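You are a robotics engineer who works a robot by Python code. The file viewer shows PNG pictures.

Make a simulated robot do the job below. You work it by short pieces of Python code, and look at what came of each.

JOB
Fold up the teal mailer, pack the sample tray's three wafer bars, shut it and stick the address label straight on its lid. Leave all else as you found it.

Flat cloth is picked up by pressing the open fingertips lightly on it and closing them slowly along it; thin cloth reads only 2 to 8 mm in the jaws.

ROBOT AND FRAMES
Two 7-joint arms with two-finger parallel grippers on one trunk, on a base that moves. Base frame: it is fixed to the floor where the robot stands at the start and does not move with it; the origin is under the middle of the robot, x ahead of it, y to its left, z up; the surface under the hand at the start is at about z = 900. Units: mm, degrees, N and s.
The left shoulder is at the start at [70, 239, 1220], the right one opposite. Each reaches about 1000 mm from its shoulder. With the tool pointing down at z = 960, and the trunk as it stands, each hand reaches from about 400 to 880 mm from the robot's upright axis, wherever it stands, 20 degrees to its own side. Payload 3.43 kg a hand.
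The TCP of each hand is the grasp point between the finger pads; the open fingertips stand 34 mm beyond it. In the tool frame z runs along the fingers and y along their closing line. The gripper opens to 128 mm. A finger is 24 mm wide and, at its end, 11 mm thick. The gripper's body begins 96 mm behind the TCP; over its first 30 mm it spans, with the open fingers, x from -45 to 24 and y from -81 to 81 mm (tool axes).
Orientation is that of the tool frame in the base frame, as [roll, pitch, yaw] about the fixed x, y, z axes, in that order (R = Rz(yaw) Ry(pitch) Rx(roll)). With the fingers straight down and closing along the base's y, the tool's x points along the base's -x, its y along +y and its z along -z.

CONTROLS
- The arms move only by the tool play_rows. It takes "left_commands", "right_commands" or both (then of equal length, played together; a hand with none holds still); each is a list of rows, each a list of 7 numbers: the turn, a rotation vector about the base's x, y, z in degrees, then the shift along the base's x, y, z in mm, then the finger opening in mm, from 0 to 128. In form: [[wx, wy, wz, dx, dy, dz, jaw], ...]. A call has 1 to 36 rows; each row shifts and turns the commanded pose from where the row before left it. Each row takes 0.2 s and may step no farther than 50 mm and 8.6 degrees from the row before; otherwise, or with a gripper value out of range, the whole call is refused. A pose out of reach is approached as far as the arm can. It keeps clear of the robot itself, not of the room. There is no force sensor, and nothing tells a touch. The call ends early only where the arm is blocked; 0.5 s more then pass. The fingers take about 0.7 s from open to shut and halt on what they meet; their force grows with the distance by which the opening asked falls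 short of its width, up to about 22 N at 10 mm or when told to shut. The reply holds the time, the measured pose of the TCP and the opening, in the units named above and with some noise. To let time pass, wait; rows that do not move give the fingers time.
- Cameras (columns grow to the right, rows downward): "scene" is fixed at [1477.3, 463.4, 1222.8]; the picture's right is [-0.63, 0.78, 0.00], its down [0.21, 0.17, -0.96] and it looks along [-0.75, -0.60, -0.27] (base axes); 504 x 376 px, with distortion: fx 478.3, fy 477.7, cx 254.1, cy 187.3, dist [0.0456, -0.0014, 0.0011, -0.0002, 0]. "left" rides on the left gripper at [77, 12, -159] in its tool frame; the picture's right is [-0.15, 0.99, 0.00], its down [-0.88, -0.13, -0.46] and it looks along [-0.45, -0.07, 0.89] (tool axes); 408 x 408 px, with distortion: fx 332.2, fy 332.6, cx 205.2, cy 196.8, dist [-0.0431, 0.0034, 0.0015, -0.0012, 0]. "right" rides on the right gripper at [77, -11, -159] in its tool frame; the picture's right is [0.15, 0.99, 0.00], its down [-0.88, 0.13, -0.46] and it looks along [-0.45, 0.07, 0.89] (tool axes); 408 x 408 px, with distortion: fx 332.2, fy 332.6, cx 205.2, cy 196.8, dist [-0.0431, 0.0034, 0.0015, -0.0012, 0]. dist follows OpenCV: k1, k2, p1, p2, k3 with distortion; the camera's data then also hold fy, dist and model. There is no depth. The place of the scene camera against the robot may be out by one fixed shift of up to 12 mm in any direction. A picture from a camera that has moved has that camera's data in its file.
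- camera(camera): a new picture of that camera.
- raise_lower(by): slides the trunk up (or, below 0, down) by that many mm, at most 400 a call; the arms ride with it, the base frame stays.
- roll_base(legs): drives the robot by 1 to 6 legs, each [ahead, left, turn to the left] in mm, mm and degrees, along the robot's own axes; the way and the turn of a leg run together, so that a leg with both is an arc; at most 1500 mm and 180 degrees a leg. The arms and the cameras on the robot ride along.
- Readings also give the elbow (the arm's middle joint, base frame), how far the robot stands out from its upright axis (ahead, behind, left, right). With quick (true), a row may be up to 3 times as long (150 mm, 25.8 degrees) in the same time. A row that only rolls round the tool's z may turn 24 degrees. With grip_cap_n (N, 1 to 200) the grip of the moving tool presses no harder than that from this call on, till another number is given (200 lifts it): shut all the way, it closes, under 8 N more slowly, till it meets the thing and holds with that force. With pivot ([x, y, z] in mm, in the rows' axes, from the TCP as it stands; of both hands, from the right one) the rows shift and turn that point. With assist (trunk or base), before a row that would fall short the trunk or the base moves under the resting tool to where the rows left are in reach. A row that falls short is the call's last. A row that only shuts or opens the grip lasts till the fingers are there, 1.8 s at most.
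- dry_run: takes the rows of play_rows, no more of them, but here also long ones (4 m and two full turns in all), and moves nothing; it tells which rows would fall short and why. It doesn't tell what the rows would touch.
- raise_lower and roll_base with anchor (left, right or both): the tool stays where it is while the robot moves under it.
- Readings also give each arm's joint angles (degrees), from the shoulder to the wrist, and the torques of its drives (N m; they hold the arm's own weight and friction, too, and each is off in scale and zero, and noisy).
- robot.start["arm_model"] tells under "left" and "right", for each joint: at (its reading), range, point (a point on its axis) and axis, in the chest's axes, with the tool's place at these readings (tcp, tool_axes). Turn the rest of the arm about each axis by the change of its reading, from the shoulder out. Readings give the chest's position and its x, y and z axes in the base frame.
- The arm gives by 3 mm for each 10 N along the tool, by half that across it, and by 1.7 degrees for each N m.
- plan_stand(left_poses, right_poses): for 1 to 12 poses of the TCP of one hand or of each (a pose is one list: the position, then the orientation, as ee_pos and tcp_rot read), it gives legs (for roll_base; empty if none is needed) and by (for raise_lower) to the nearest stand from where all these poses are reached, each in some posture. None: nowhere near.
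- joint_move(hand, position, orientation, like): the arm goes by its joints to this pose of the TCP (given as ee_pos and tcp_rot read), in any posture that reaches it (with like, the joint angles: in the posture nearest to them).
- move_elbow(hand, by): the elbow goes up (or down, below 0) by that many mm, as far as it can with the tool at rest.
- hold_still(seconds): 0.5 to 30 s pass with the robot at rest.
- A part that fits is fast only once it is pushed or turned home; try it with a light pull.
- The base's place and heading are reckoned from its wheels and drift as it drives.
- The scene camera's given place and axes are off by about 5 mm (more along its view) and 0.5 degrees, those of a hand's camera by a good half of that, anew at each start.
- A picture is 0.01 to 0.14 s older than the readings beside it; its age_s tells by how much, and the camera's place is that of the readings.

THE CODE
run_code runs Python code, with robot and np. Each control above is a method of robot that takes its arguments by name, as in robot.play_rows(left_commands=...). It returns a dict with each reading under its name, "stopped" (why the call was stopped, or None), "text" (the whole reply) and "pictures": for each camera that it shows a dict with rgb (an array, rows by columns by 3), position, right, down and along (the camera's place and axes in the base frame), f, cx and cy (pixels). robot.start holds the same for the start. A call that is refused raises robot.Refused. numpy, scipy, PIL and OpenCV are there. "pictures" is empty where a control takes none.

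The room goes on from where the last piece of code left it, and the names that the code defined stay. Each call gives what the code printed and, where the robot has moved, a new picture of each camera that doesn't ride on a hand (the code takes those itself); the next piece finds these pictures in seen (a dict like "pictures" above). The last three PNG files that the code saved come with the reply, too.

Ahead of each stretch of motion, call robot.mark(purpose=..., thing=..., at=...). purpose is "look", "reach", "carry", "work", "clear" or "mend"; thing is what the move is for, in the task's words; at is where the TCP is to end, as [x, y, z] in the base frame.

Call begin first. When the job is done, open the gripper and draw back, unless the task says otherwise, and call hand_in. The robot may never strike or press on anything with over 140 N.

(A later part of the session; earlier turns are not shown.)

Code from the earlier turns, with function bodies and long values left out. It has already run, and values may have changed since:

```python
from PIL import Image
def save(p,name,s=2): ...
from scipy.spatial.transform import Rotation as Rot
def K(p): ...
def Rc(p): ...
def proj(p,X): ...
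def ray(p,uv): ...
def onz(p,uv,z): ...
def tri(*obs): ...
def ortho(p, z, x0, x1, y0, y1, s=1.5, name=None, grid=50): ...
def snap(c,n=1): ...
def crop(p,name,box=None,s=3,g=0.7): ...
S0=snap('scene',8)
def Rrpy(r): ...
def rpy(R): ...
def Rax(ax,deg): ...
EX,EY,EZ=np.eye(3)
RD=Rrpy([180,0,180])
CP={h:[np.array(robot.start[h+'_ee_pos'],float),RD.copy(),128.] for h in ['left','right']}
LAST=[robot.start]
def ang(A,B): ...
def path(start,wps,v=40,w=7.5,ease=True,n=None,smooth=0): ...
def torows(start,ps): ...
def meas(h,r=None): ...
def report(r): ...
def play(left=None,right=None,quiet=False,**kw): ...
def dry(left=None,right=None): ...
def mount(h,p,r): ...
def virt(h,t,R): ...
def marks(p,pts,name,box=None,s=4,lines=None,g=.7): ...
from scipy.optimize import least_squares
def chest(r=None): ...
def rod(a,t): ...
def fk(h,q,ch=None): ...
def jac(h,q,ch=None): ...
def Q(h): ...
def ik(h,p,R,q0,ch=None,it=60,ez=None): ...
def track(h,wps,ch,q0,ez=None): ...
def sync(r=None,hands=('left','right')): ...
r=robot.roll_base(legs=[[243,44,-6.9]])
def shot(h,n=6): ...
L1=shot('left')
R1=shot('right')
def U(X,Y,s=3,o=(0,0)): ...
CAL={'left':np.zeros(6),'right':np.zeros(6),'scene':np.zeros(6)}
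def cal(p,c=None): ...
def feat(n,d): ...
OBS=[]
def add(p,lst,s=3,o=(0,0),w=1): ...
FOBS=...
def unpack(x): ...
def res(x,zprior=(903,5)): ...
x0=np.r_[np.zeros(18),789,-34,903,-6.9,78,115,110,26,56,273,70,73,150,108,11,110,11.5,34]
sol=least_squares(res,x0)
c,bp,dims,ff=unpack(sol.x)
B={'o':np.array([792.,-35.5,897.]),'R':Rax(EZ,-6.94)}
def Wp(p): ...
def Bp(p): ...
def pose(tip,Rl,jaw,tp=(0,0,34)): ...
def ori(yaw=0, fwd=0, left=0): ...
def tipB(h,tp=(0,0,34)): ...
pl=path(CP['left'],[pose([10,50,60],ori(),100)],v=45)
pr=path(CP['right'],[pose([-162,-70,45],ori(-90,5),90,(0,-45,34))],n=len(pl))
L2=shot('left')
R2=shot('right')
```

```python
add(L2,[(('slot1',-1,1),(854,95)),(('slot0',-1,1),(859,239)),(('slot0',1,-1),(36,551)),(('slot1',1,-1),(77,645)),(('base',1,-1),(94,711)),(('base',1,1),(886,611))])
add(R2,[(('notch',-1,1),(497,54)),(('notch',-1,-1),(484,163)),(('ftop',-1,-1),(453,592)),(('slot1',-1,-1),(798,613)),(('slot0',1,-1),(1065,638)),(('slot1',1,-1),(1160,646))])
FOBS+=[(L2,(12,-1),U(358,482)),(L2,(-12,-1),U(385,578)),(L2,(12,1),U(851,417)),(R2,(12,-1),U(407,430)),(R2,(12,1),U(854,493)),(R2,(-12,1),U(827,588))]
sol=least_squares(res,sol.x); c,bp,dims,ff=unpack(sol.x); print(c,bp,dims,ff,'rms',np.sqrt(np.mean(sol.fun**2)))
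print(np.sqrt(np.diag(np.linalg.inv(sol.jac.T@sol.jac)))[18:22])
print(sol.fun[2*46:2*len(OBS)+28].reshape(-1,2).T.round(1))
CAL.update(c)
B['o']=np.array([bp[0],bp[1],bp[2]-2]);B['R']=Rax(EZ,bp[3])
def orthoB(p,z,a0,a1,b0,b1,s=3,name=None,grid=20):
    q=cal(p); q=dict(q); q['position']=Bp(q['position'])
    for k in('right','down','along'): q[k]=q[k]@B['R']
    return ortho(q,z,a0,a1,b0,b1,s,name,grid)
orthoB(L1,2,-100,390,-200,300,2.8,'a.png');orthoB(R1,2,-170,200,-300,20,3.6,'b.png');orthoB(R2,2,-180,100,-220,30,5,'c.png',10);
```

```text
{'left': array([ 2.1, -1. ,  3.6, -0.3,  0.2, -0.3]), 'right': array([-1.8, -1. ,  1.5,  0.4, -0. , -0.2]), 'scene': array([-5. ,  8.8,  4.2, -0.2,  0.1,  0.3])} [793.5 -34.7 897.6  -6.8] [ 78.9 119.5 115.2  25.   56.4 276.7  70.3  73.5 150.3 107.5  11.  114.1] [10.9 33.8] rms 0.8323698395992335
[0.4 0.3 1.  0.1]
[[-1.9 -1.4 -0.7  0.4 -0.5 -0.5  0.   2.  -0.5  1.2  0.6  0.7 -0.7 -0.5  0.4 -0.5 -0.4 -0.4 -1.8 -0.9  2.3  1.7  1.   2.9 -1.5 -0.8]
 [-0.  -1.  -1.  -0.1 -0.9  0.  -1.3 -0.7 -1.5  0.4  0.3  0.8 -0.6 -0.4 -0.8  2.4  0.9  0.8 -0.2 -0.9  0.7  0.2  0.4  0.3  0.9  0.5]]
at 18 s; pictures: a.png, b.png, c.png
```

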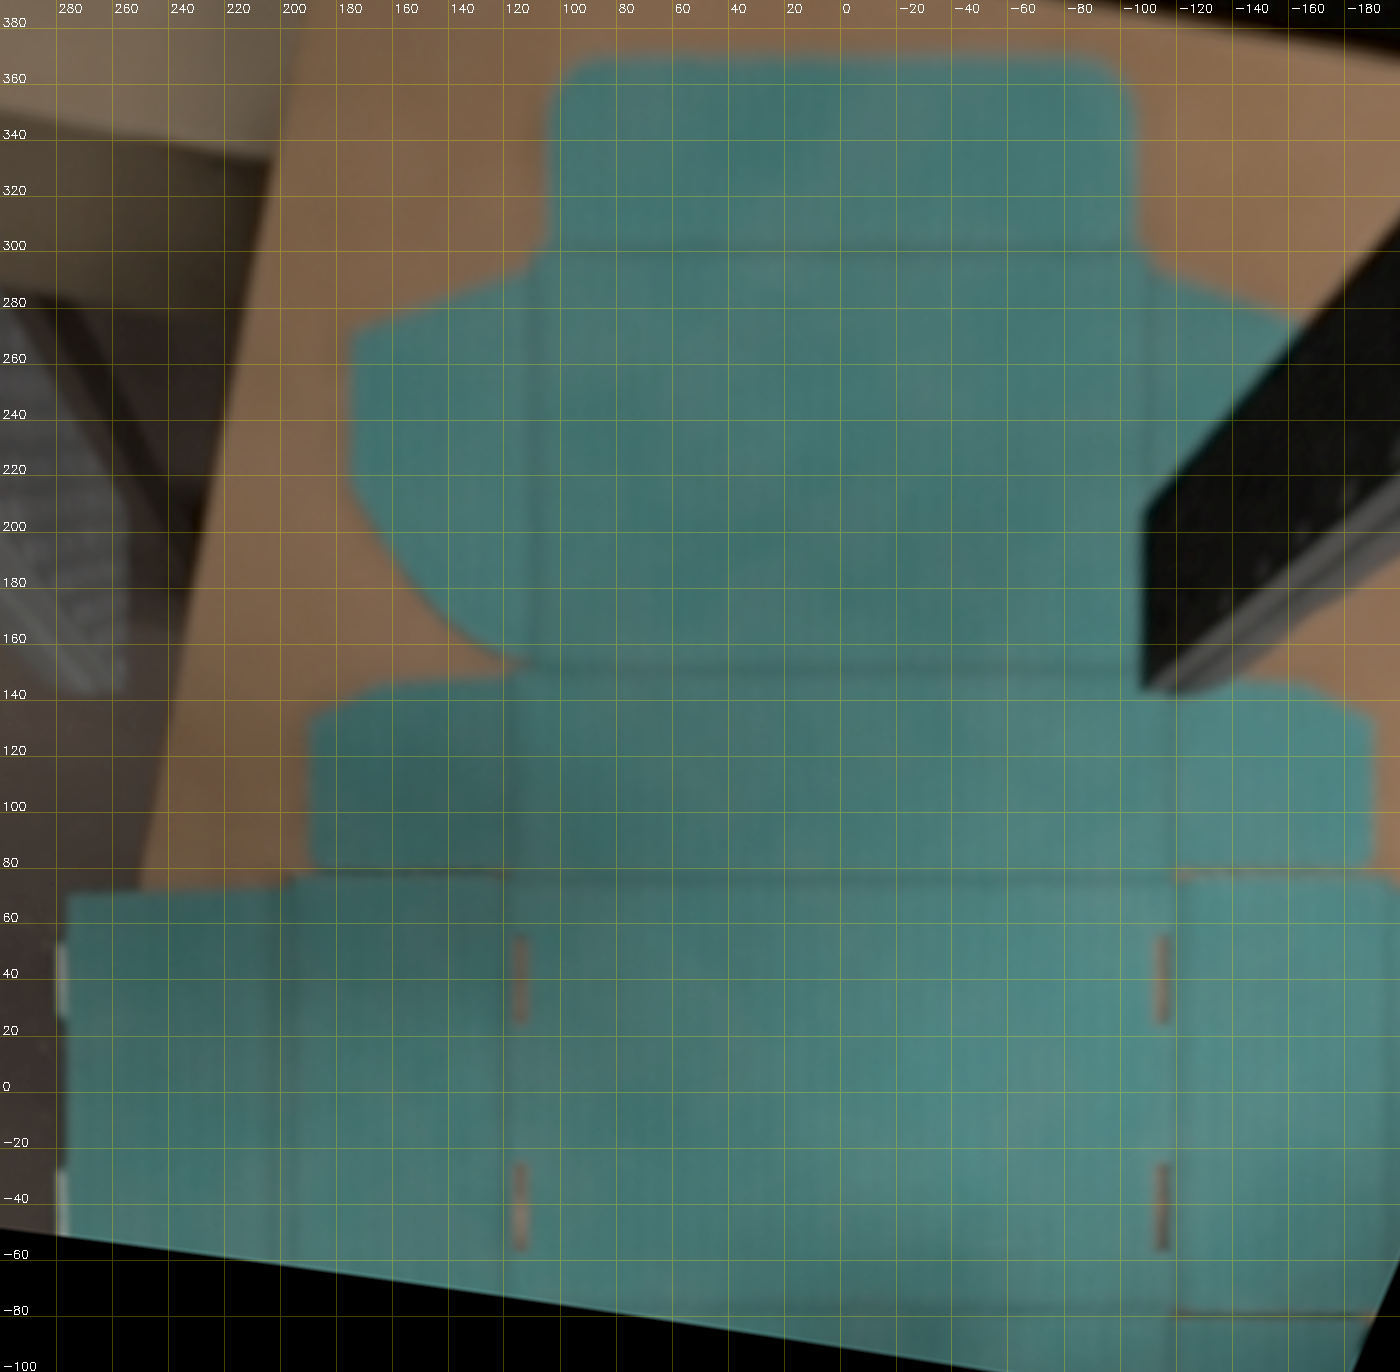

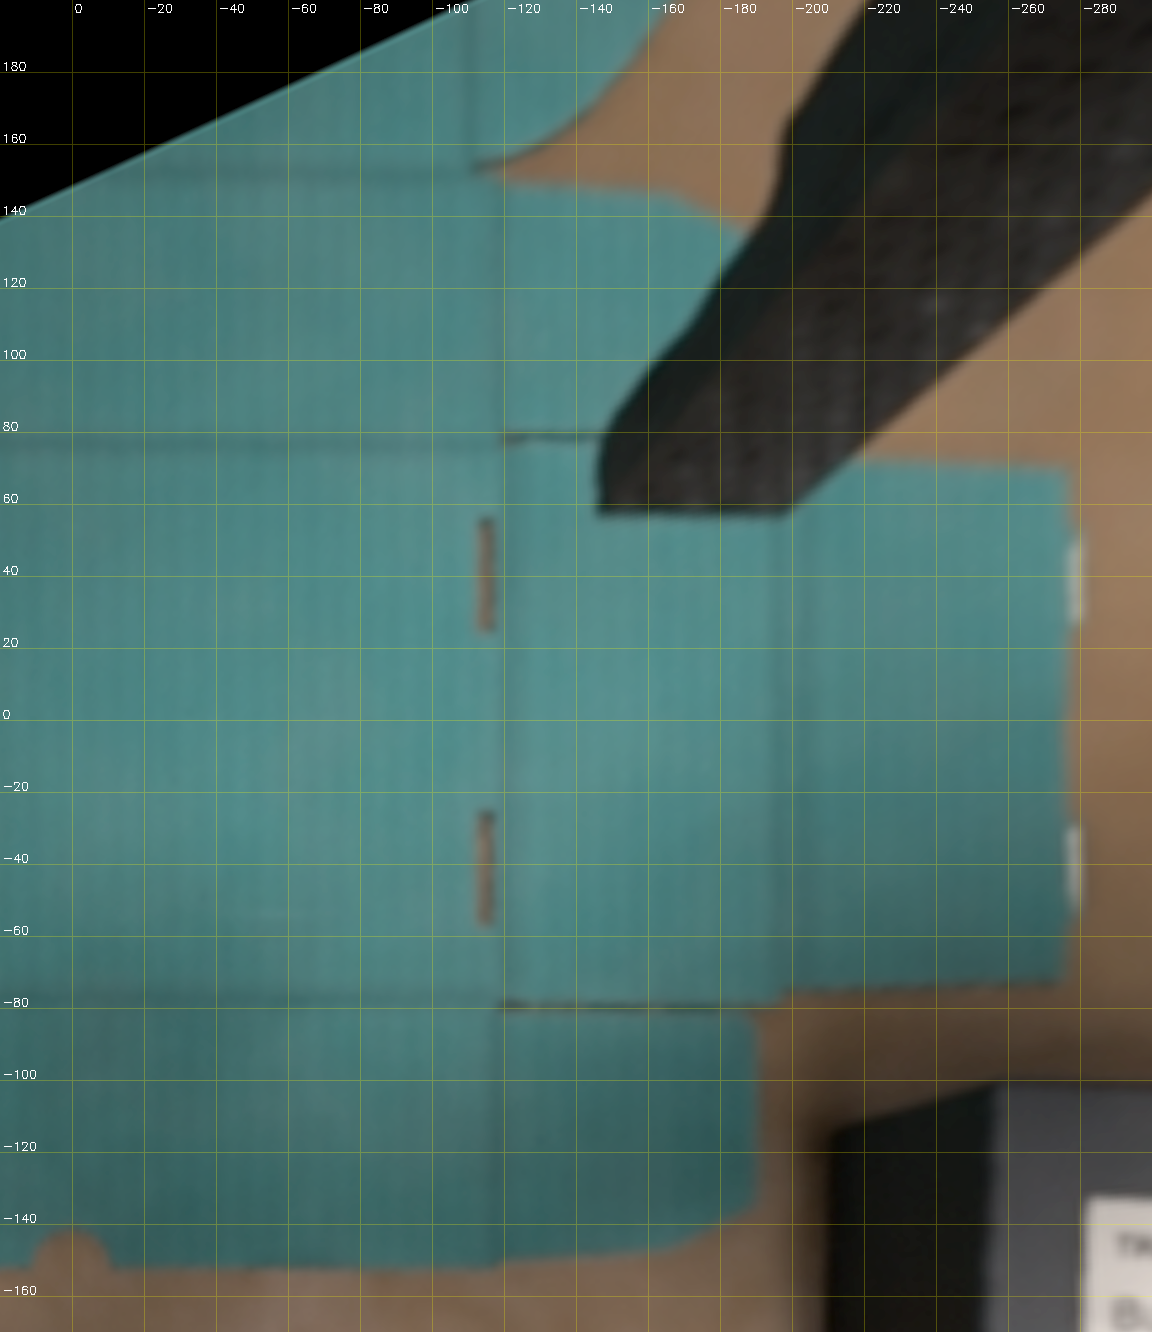

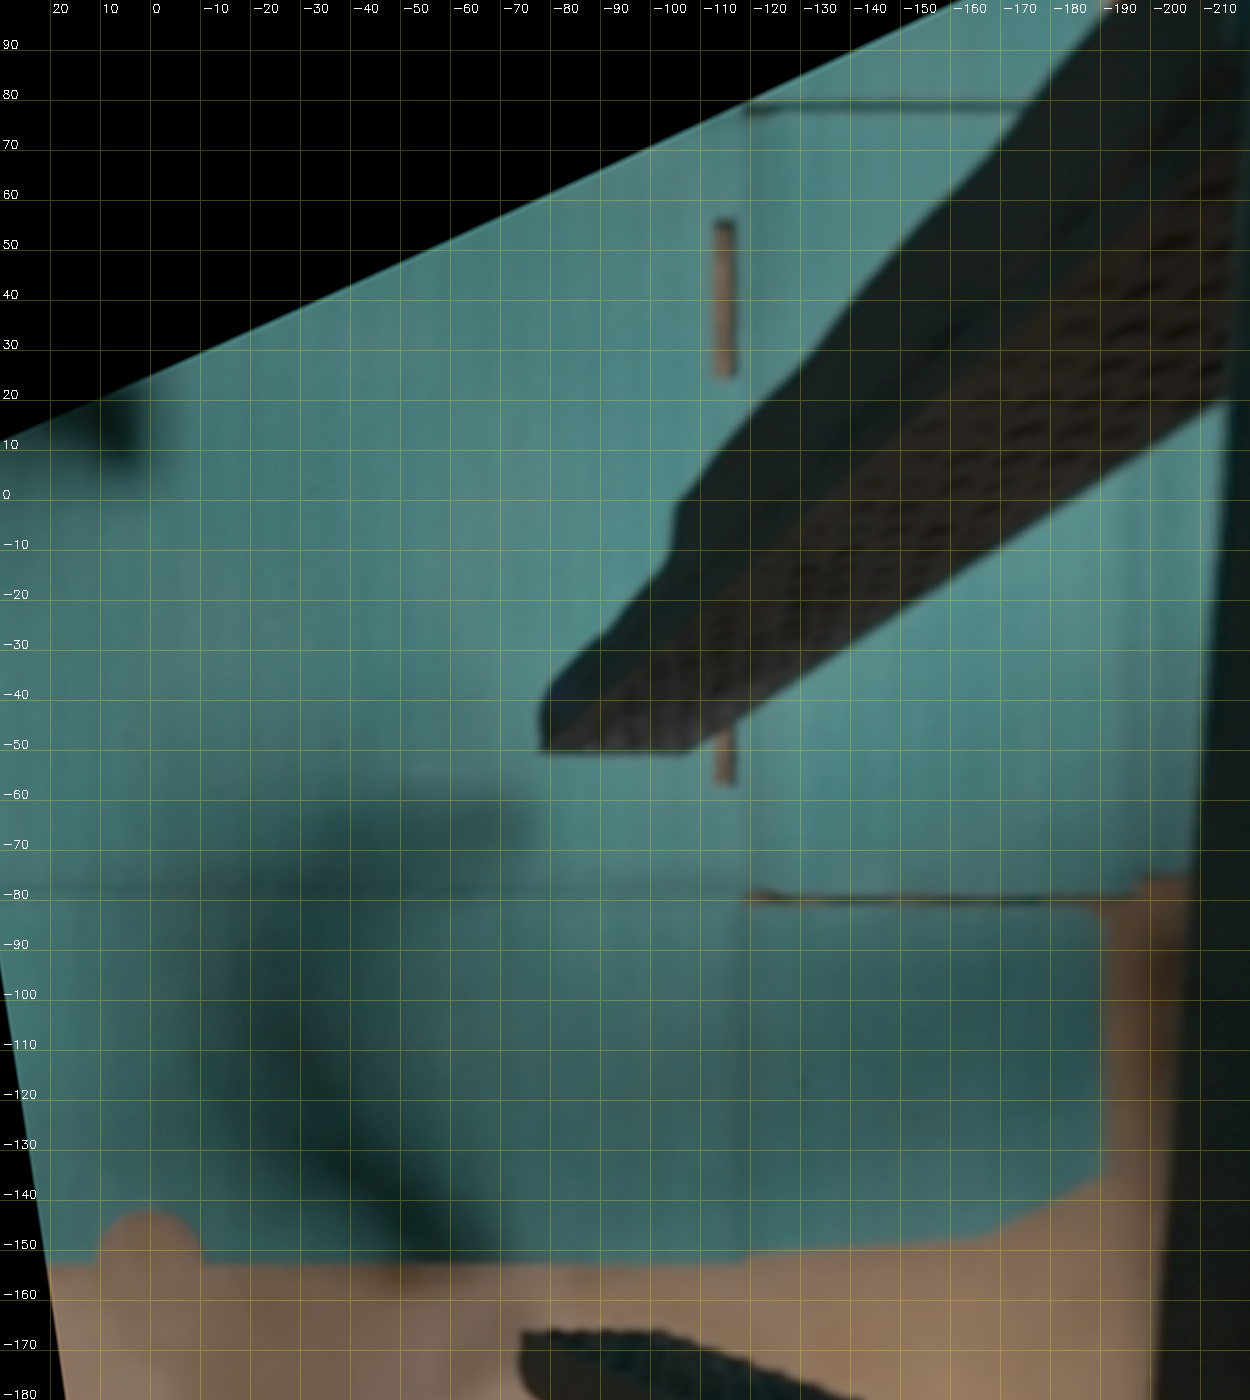

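```python
r=robot.move_elbow(hand='right',by=80); LAST[0]=r; report(r)
def force(h,r0,r1=None):
    r1=r1 or LAST[0]
    p,R,J,pts=jac(h,np.array(r1[h+'_joint angles']),chest(r1))
    dt=np.array(r1[h+'_joint torques'])-np.array(r0[h+'_joint torques'])
    Wt=np.array([1,1,1,1,2,2,2.])
    F=np.linalg.lstsq((J[:3].T/1000)*Wt[:,None],dt*Wt,rcond=None)[0]
    return F@B['R']   # force the hand exerts
def errB(h): return (meas(h)[0]-CP[h][0])@B['R']
pl=path(CP['left'],[pose([10,48,9],ori(),100)],v=25)
pr=path(CP['right'],[pose([-160,-70,7],ori(-90,4),90,(0,-45,34))],n=len(pl))
rA=play(pl,pr); print(errB('left'),errB('right'))
pl=path(CP['left'],[pose([10,48,-3],ori(),100)],n=2)
pr=path(CP['right'],[pose([-160,-70,-.5],ori(-90,4),90,(0,-45,34))],n=2)
rB=play(pl,pr); print(errB('left'),errB('right'),force('left',rA),force('right',rA),tipB('left'),tipB('right',(0,-45,34)))
R3=shot('right'); crop(R3,'a.png',(60,90,260,230),7);
```

```text
left pos [808.2  13.1 992.1] err [0.2 0.2 1.1] rot err [-0.1 -0.2 -0.2] gap 99.6 q [ 84  23 -99 104 -99  80 -98] elbow [ 765  346 1291]
right pos [667.  -90.5 980.9] err [ 2.7 -0.   1.1] rot err [-0.1  0.2 -0.1] gap 89.9 q [  93   22 -116  129 -109   71   21] elbow [ 674 -399 1346]
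clock 19.0 stopped None chest [252.8, 29.0, 1339.3]
left pos [808.7  10.1 938.6] err [-0.4 -1.6  0. ] rot err [-0.1  0.1  0.2] gap 99.6 q [  80   22 -101  100 -103   77  -98] elbow [ 760  337 1258]
right pos [671.5 -90.  938.7] err [ 3.   0.3 -0.9] rot err [-0.2  0.1  0.2] gap 89.9 q [  90   21 -119  125 -112   68   19] elbow [ 678 -391 1319]
clock 20.2 stopped None chest [252.6, 31.0, 1337.7]
[-0.2 -1.7  0. ] [ 2.9  0.6 -0.9]
left pos [809.7  10.3 936.6] err [ 0.6 -1.4 10. ] rot err [-0.1 -0.1  0.3] gap 99.6 q [  79   21 -101   99 -103   77  -99] elbow [ 759  338 1253]
right pos [671.5 -89.4 937.3] err [3.  0.9 5.2] rot err [-0.1  0.1 -0.1] gap 88.7 q [  89   21 -119  124 -112   68   19] elbow [ 678 -392 1318]
clock 21.0 stopped None chest [248.4, 31.2, 1338.8]
[ 0.7 -1.4 10. ] [2.8 1.2 5.2] [  2.4  -2.5 -23.1] [-4.3 -0.4 -8.1] [10.8 46.6  7. ] [-157.2  -68.8    4.7]
at 21 s; pictures: scene, a.png
```

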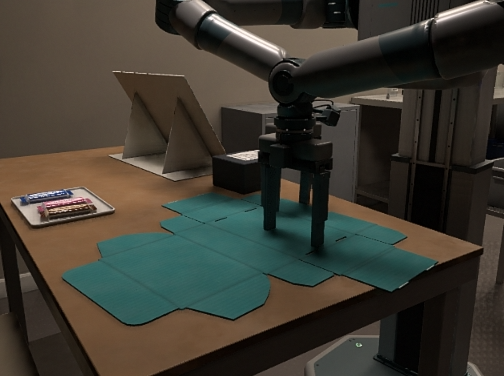

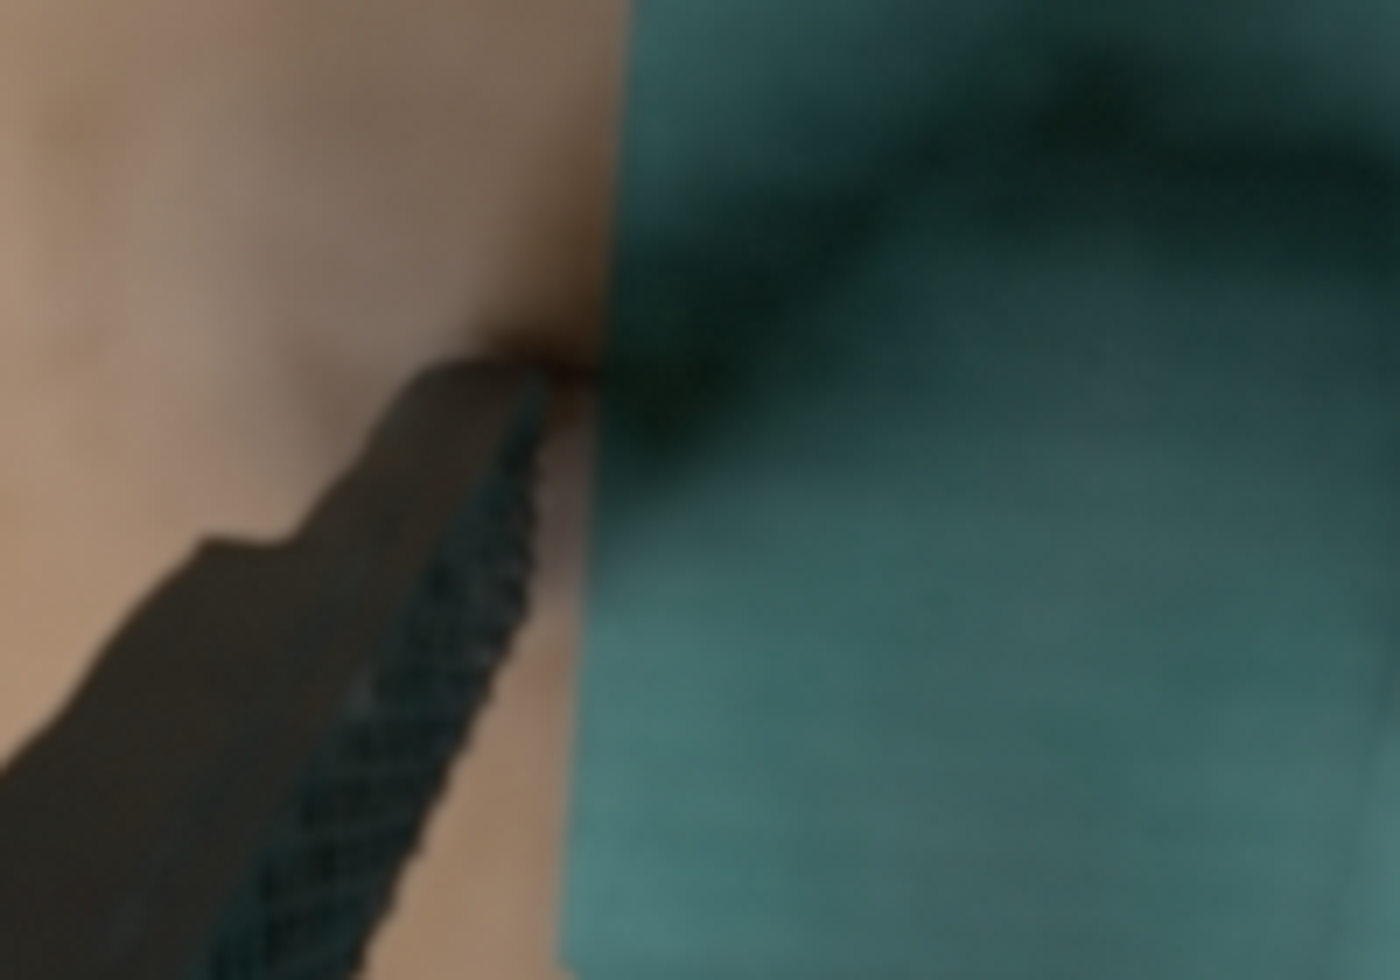

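```python
L3=shot('left')
sol=least_squares(lambda x:res(x,(902.4,.3)),sol.x); c,bp,dims,ff=unpack(sol.x); print(c,bp,dims,ff,'rms',np.sqrt(np.mean(sol.fun**2)))
print(sol.fun[:2*len(OBS)+28].reshape(-1,2).T.round(1))
CAL.update(c)
B['o']=np.array([bp[0],bp[1],900.]);B['R']=Rax(EZ,bp[3])
orthoB(R3,2.4,-180,60,-200,30,5,'a.png',10);orthoB(L3,2.4,-100,180,-140,200,4,'b.png',10);
for p in (L1,L2,L3,R1,R2,R3): print(p['R'].T@(p['position']-p['tcp']))
print(tipB('right',(0,-44.4,34)),errB('right'))
```

```text
{'left': array([ 2.3, -0.2,  2.2, -0.2,  0.1, -0.3]), 'right': array([-2. , -0.3, -0.1,  0.5,  0. , -0.1]), 'scene': array([-4.2,  5.1, 10. , -0.2,  0.2,  0.3])} [792.4 -34.  902.   -6.8] [ 78.2 118.4 114.2  24.7  55.9 274.7  69.9  72.9 149.4 106.7  10.9 113.3] [11.  32.9] rms 0.9069301574558626
[[-0.1  0.6  0.7 -1.5  1.  -0.9  1.  -0.1  0.6 -0.1  1.  -0.3  0.2  0.3  1.   0.5  0.3  0.3  0.1 -0.6  0.5 -0.2 -1.9  0.1 -1.5 -1.  -0.1  0.2  0.2 -1.6 -1.3  0.   0.9
   0.1 -0.2  0.5 -0.3  0.4 -0.4  0.  -0.2  0.8  1.  -0.9  0.1  0.9 -1.7 -1.1 -1.6 -0.4 -1.2 -0.1 -0.   1.9 -0.8  1.9  1.3  1.5 -0.1  0.1 -0.1 -0.9  0.1 -0.  -2.5 -1.6
   2.7  2.2  0.6  3.2 -2.  -1.3]
 [ 0.3  0.1  0.1  0.1  1.2  0.3 -0.6 -0.3  0.5 -0.1  0.4  0.1 -1.8  0.4 -0.2 -0.6 -0.5 -0.5 -0.6  0.3  1.6 -0.4  0.7  0.3 -0.9 -0.4 -0.4  0.3  0.1  0.6 -0.2 -0.1 -0.1
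  -0.3  0.6 -0.5  0.1  0.3 -0.1  0.  -0.6  0.3 -0.2  0.7 -0.7  0.1 -0.6 -1.2 -0.9  0.2 -0.3  0.5 -1.7 -1.1 -1.1  0.8  0.7  1.2 -0.6 -0.4 -0.8  2.5  1.   0.9 -0.3 -1.
   0.7  0.2  0.4  0.4  0.9  0.5]]
[  77.1   10.5 -159.5]
[  77.7    9.7 -160.1]
[  78.8    9.7 -159.9]
[  77.2  -11.1 -158.4]
[  76.6  -11.5 -159.8]
[  76.8  -12.2 -158.6]
[-155.4  -69.4    0.4] [2.8 1.2 5.2]
at 21 s; pictures: a.png, b.png
```

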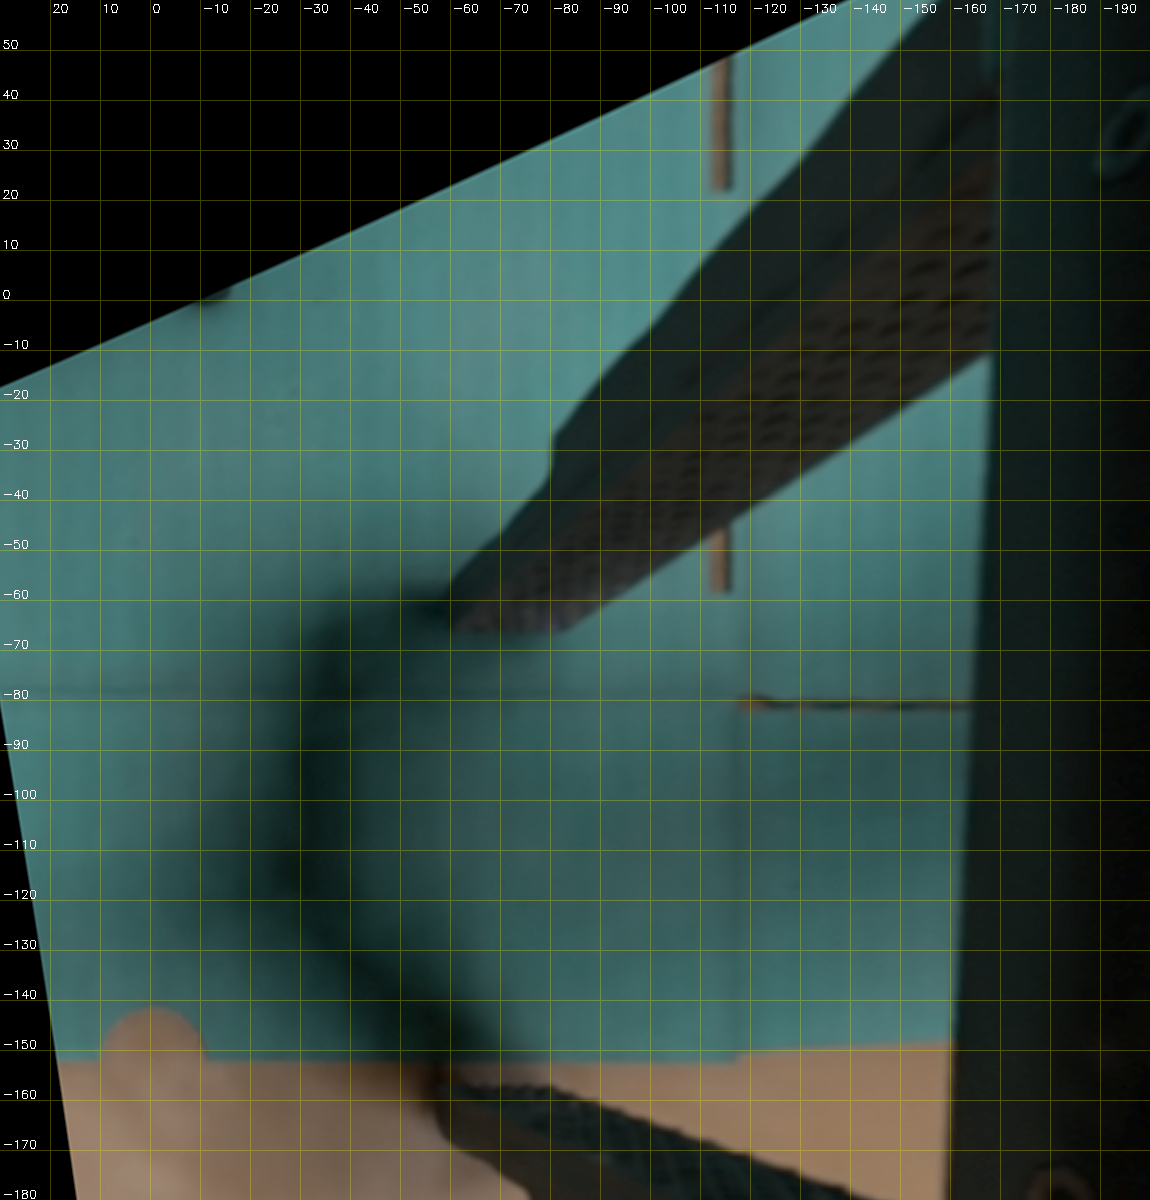

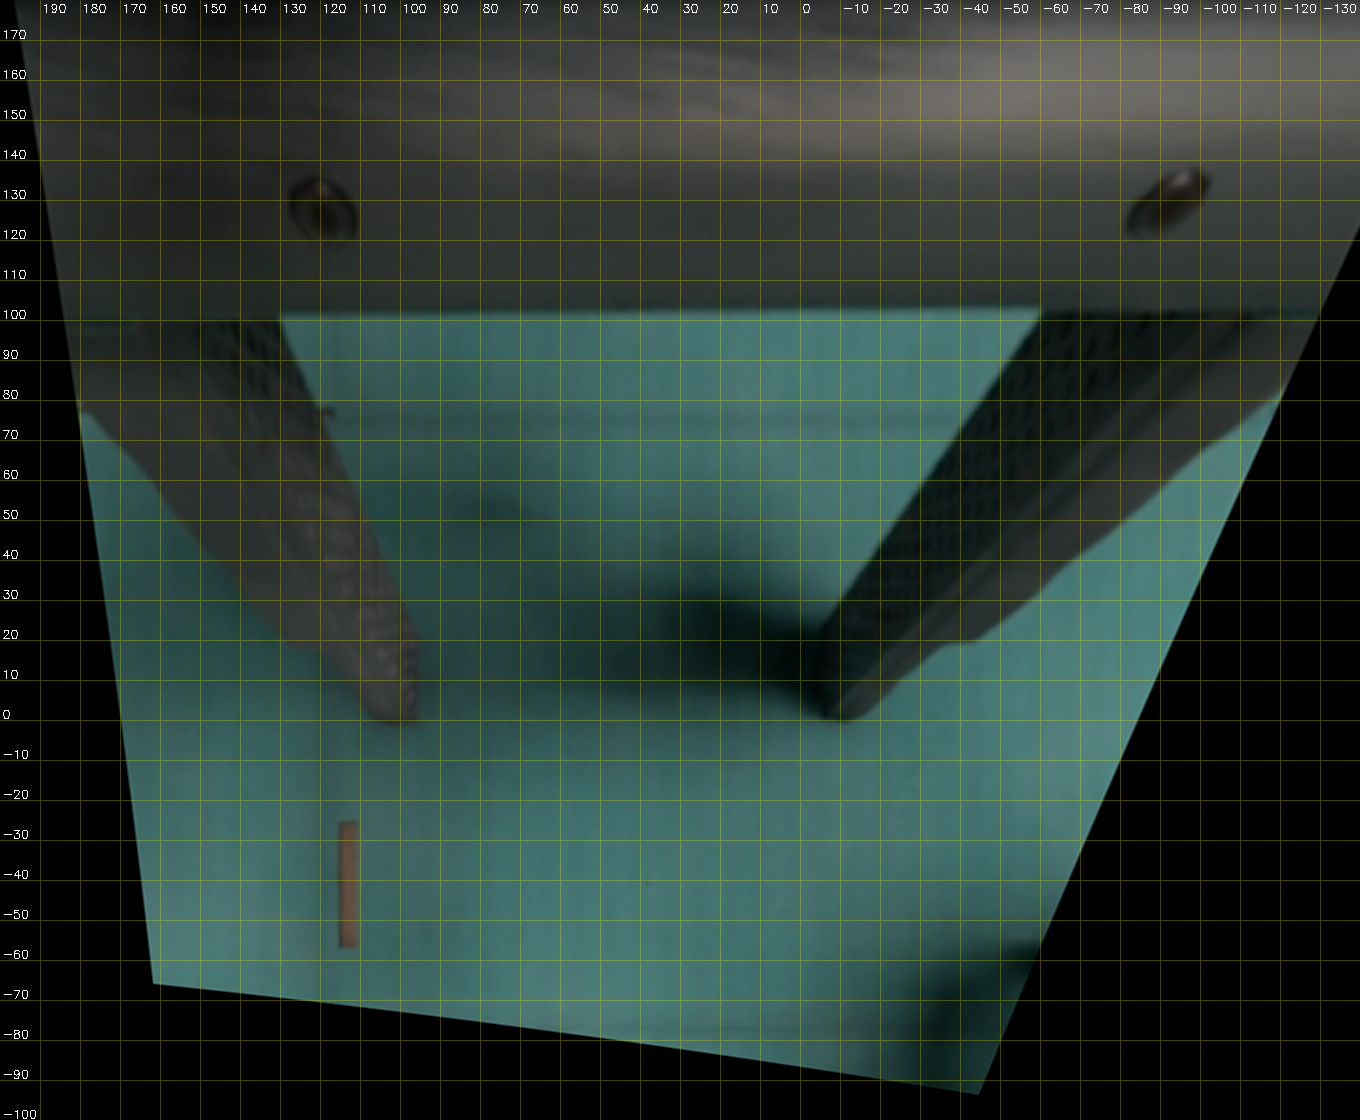

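```python
tp=(0,-45,34)
def cmdtip(h,tp): return Bp(CP[h][0]+CP[h][1]@np.array(tp,float))
c0=cmdtip('right',tp); print(c0)
off=np.array([c0[0]+156.7,0,.5])   # command minus true
Rl=ori(-90,4)
ps=[pose(np.array([-155,-70,-1.0])+off,Rl,90,tp),pose(np.array([-148.8,-70,-.6])+off,Rl,90,tp),pose(np.array([-148.6,-70,-.2])+off,Rl,90,tp)]
for ph in (5,13,22,31,40,46):
    rr=70.6-1.5*np.sin(np.radians(ph)); ps.append(pose(np.array([-78-rr*np.cos(np.radians(ph)),-70,.8+rr*np.sin(np.radians(ph))])+off,ori(-90,4+ph*.15),90,tp))
robot.mark(purpose='work',thing='front wall of the mailer',at=list(ps[-1][0]))
r=play(right=ps); print(errB('right'),force('right',rA))
R4=shot('right'); crop(R4,'a.png',None,3);S=shot('scene');crop(S,'b.png',(200,120,440,300),5);
```

```text
[-158.8  -70.6   -4.9]
left pos [810.2  10.  936.6] err [ 1.1 -1.7 10. ] rot err [-0.1 -0.1  0.5] gap 99.7 q [  79   21 -101   99 -103   77  -99] elbow [ 760  334 1259]
right pos [696.8 -93.6 990.8] err [ 2.7 -0.9 -2.4] rot err [ 0.1 -0.   0. ] gap 90.0 q [  95   22 -117  128 -114   71   21] elbow [ 677 -395 1364]
clock 24.0 stopped None chest [248.0, 30.9, 1342.3]
[ 2.8 -0.5 -2.4] [ 1.  -0.1 -0.4]
at 24 s; pictures: scene, a.png, b.png
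```

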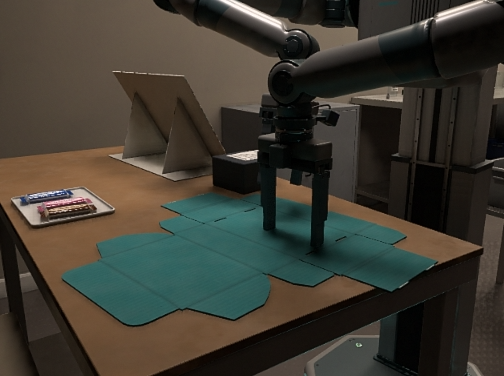

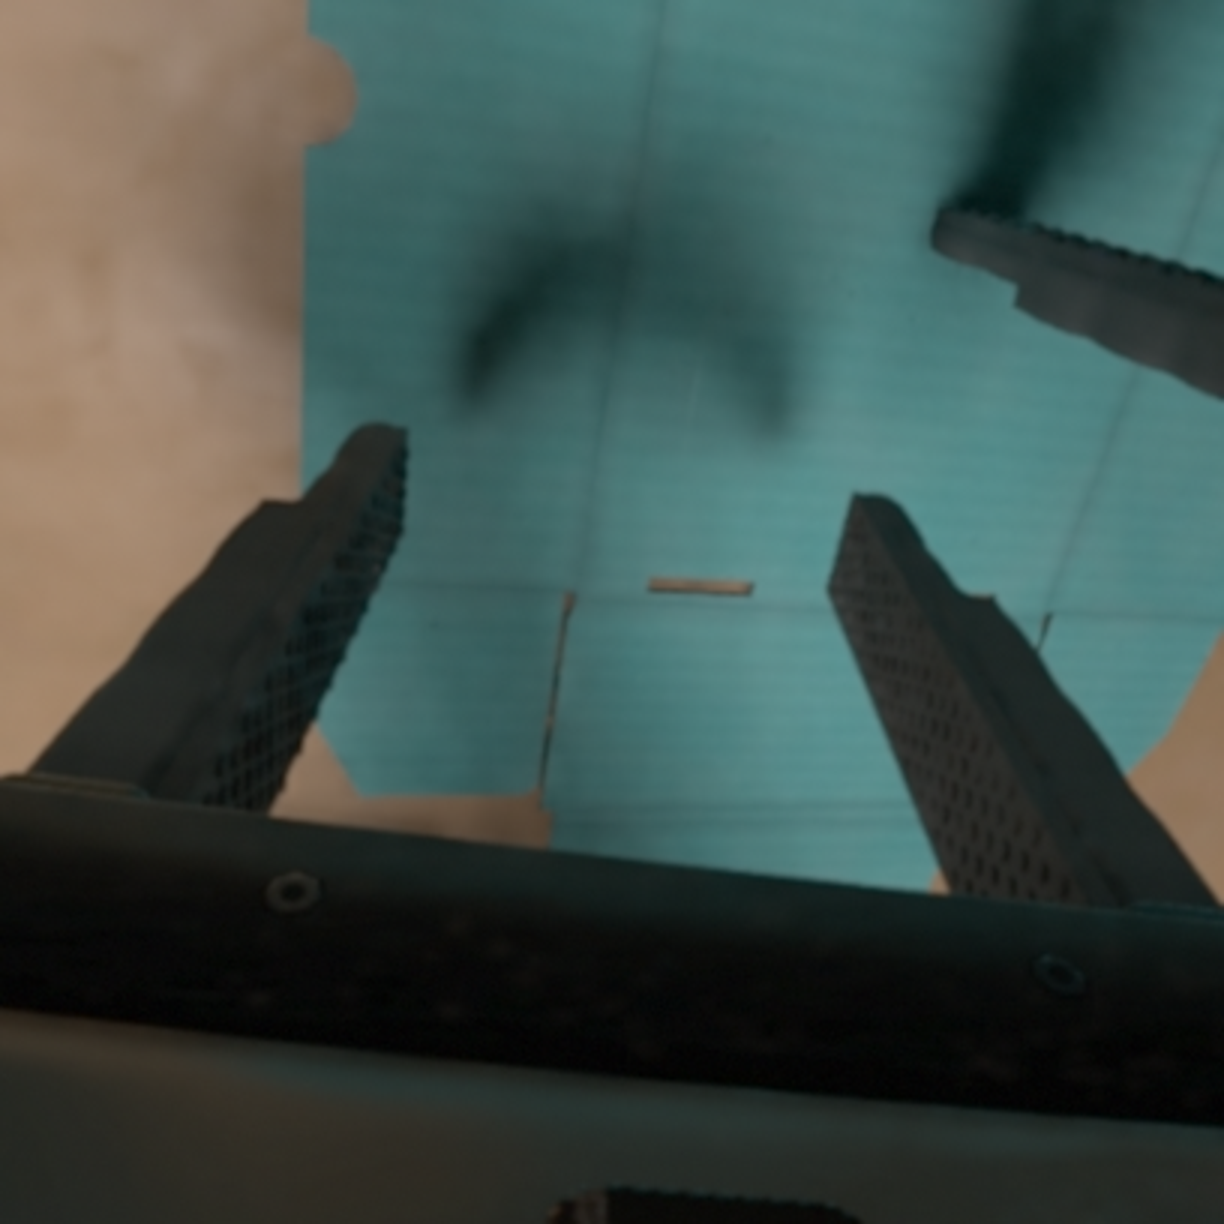

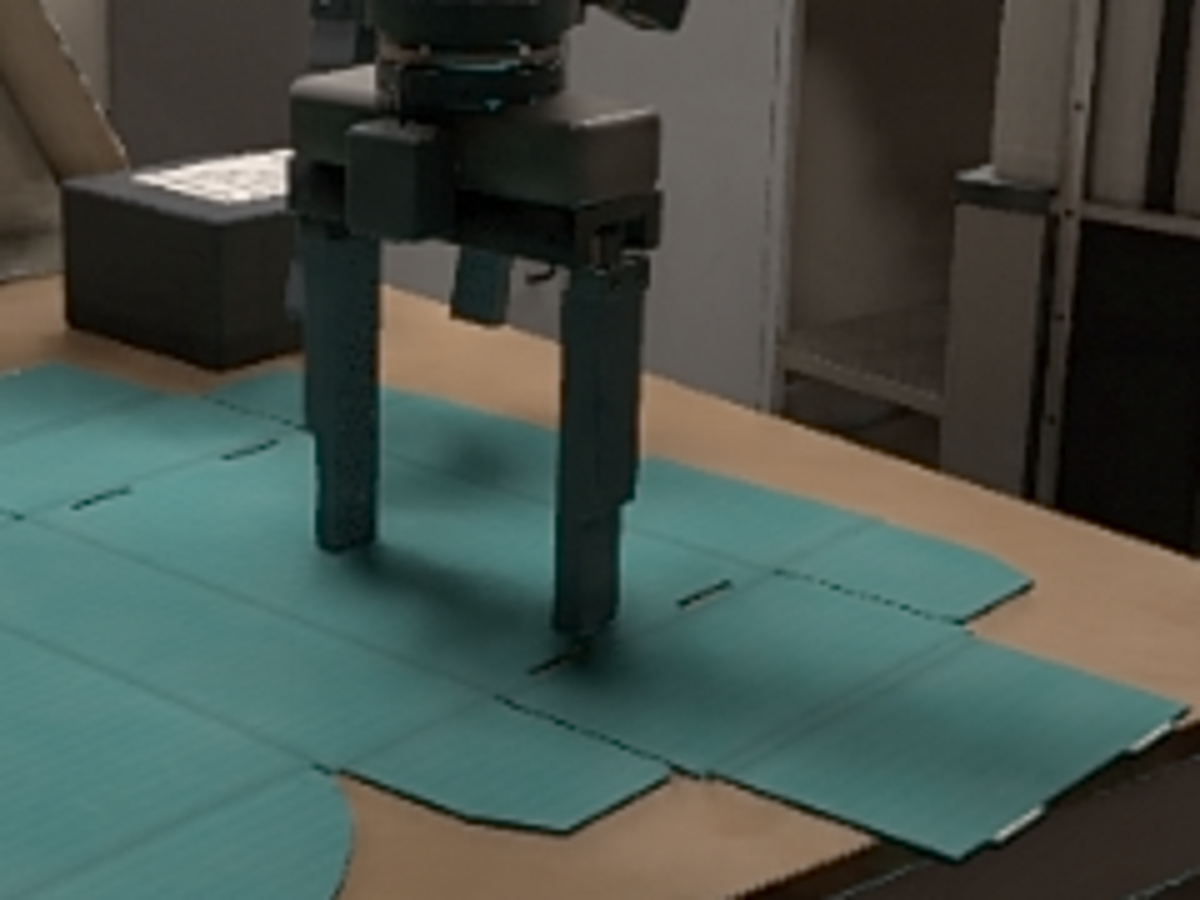

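```python
L4=shot('left')
orthoB(R4,2.4,-180,100,-220,30,5,'a.png',10);orthoB(L4,2.4,-100,110,-140,200,4,'b.png',10);
a=crop(S0,None,(50,180,460,340),3.5);b=crop(S,None,(50,180,460,340),3.5)
Image.fromarray(np.clip(128+3*(np.array(a,float)-np.array(b,float)),0,255).astype(np.uint8)).save('c.png')
```

```text
at 24 s; pictures: a.png, b.png, c.png
```

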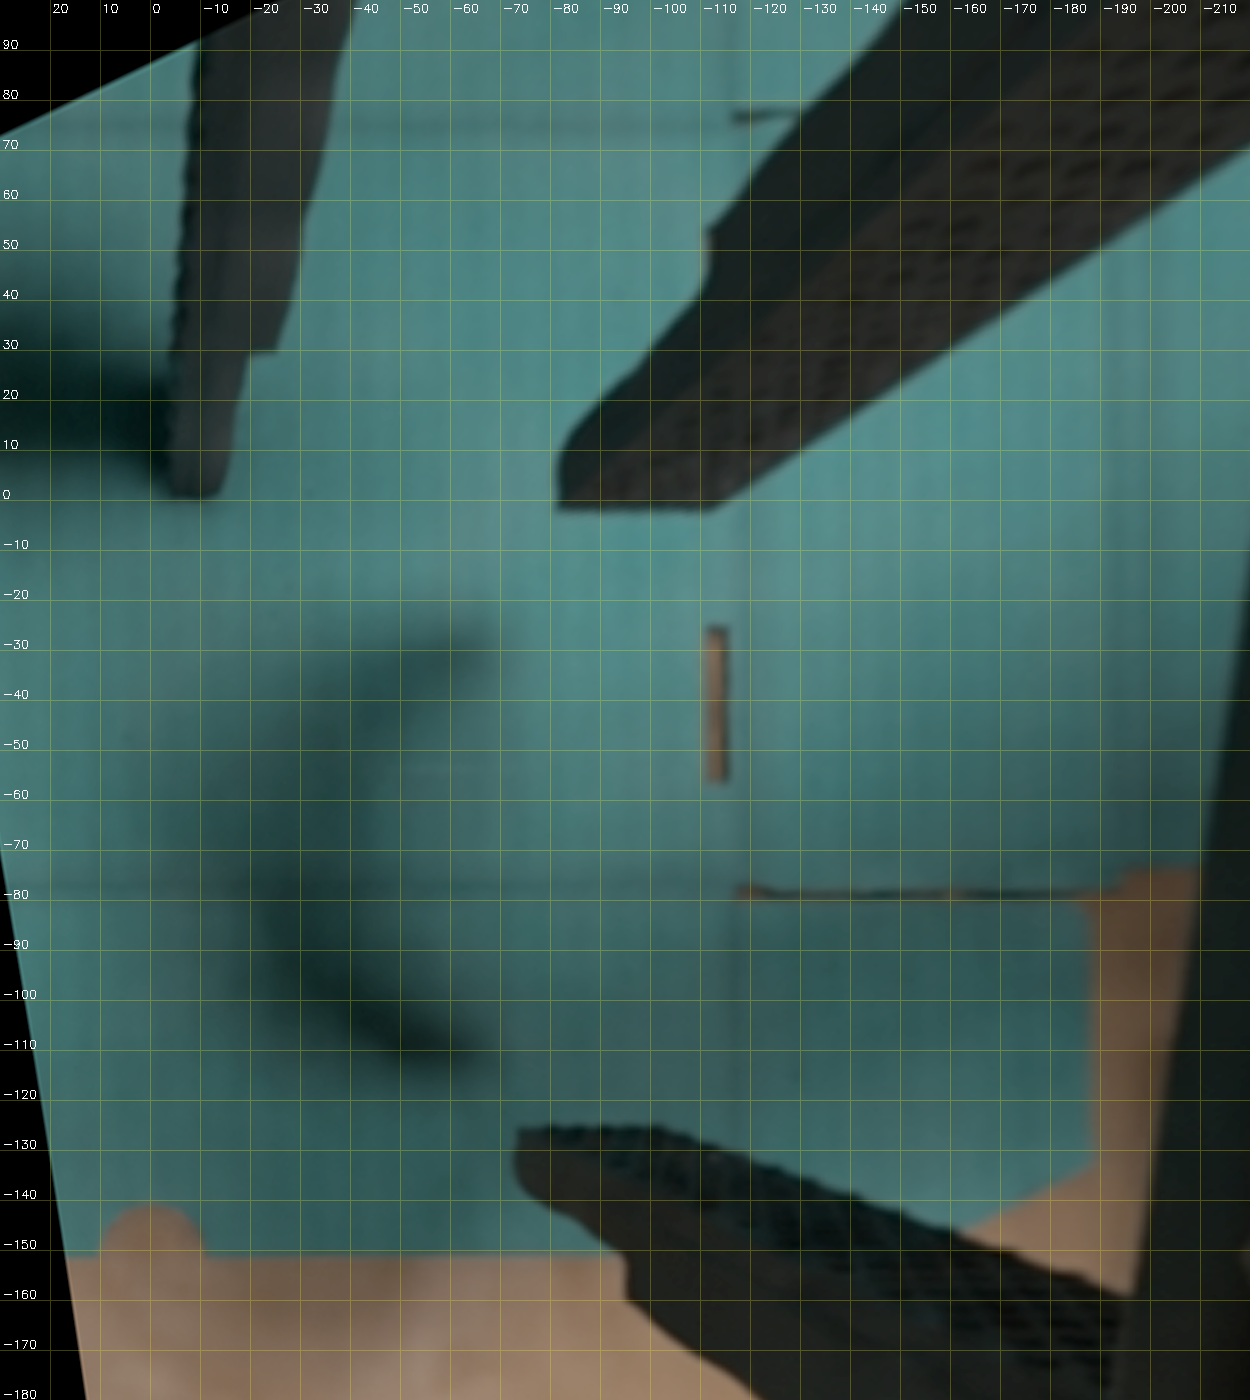

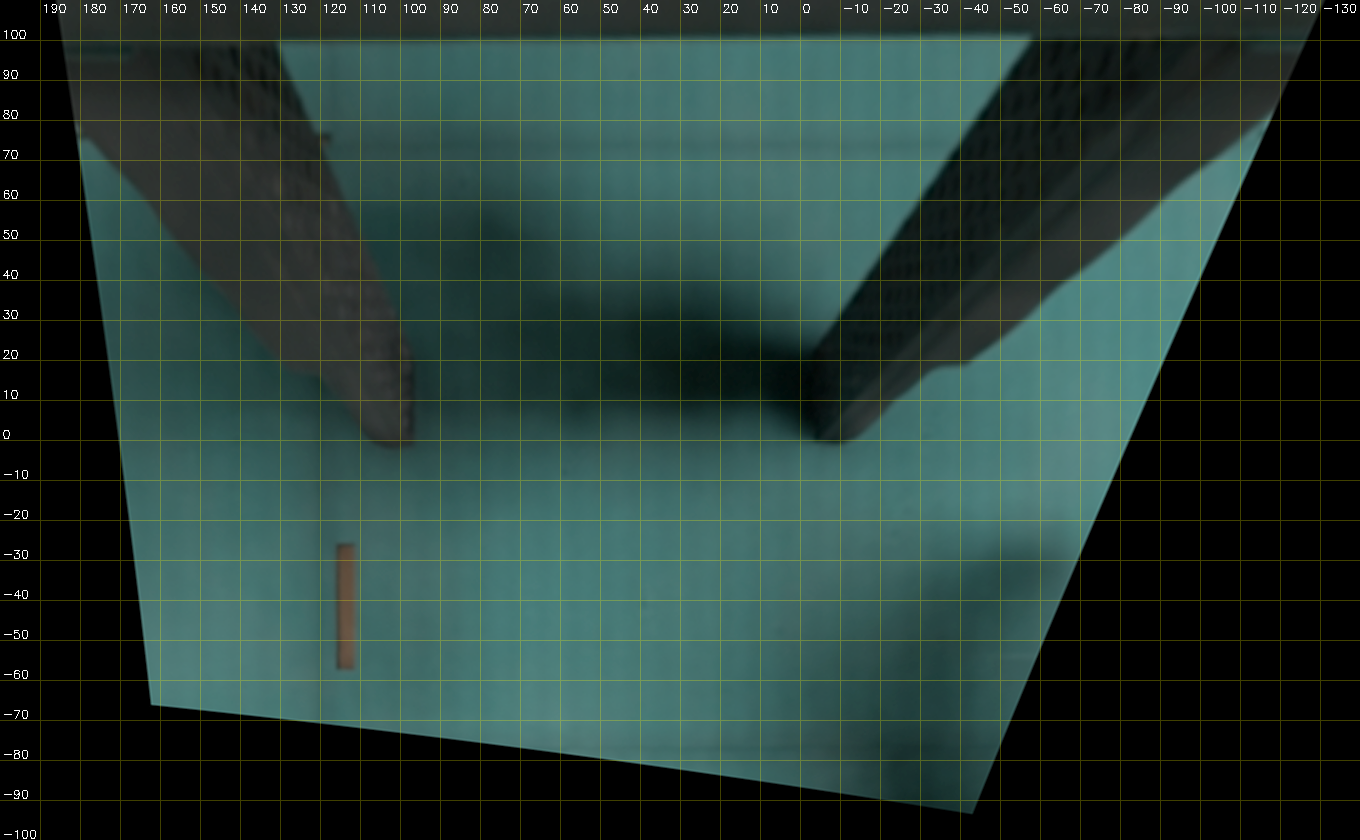

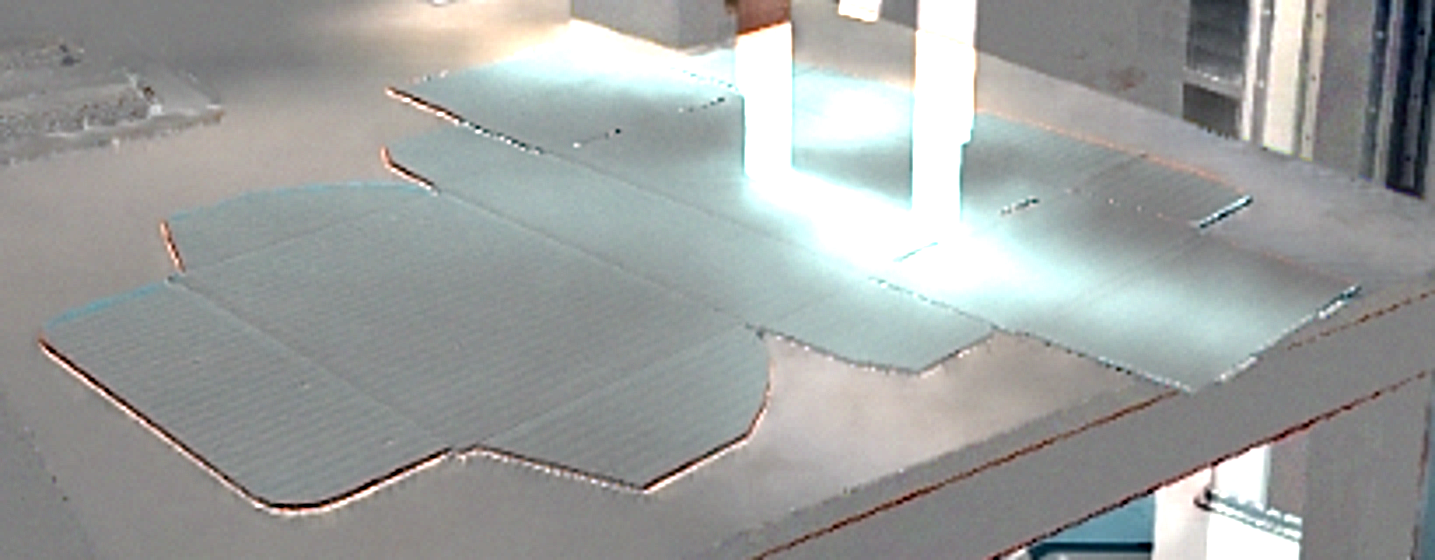

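```python
g=110;tp=(0,-g/2,34);Rl=ori(-90,3)
off=np.array([-2.1,0,0.])
robot.mark(purpose='mend',thing='front wall of the mailer: catch its edge again',at=list(pose([-155,-70,0],Rl,g,tp)[0]))
ps=path(CP['right'],[pose(np.array([-155,-70,14])+off,Rl,g,tp),pose(np.array([-155,-70,-1.5])+off,Rl,g,tp)],v=20)
r0=play(right=ps); print(errB('right'),force('right',rA),tipB('right',(0,-r0['right_finger_gap']/2,34)))
R5=shot('right'); 
r=play(right=[[CP['right'][0],CP['right'][1],0.]],grip_cap_n=5); print(errB('right'),force('right',r0),force('left',r0),tipB('right',(0,-r['right_finger_gap']/2,34)))
R6=shot('right'); crop(R5,'a.png',(50,90,250,230),6);crop(R6,'b.png',(50,90,250,230),6);
```

```text
left pos [809.2  10.3 936.7] err [ 0.1 -1.4 10.1] rot err [-0.1 -0.1  0.5] gap 99.7 q [  79   21 -101   99 -103   77  -99] elbow [ 759  334 1256]
right pos [684.4 -94.2 937. ] err [ 3.6 -3.   1.7] rot err [0.  0.2 0.1] gap 109.4 q [  90   21 -119  122 -110   66   15] elbow [ 676 -393 1322]
clock 25.1 stopped None chest [250.2, 30.3, 1340.4]
[ 3.9 -2.6  1.7] [-1.3  0.6 -5. ] [-153.   -72.7    0.4]
left pos [809.1  10.3 936.7] err [-0.  -1.4 10.1] rot err [ 0.2 -0.1  0.4] gap 99.7 q [  79   21 -101   99 -103   77  -99] elbow [ 761  333 1256]
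right pos [680.5 -92.9 936.2] err [-0.3 -1.7  0.9] rot err [0.1 1.2 0.1] gap 99.0 q [  90   21 -119  121 -109   66   14] elbow [ 674 -394 1321]
clock 30.3 stopped None chest [248.0, 30.5, 1339.7]
[-0.1 -1.8  0.9] [10.2  0.1 -2.2] [-2.1  0.9  2.4] [-152.5  -71.9    0.7]
at 32 s; pictures: scene, a.png, b.png
```

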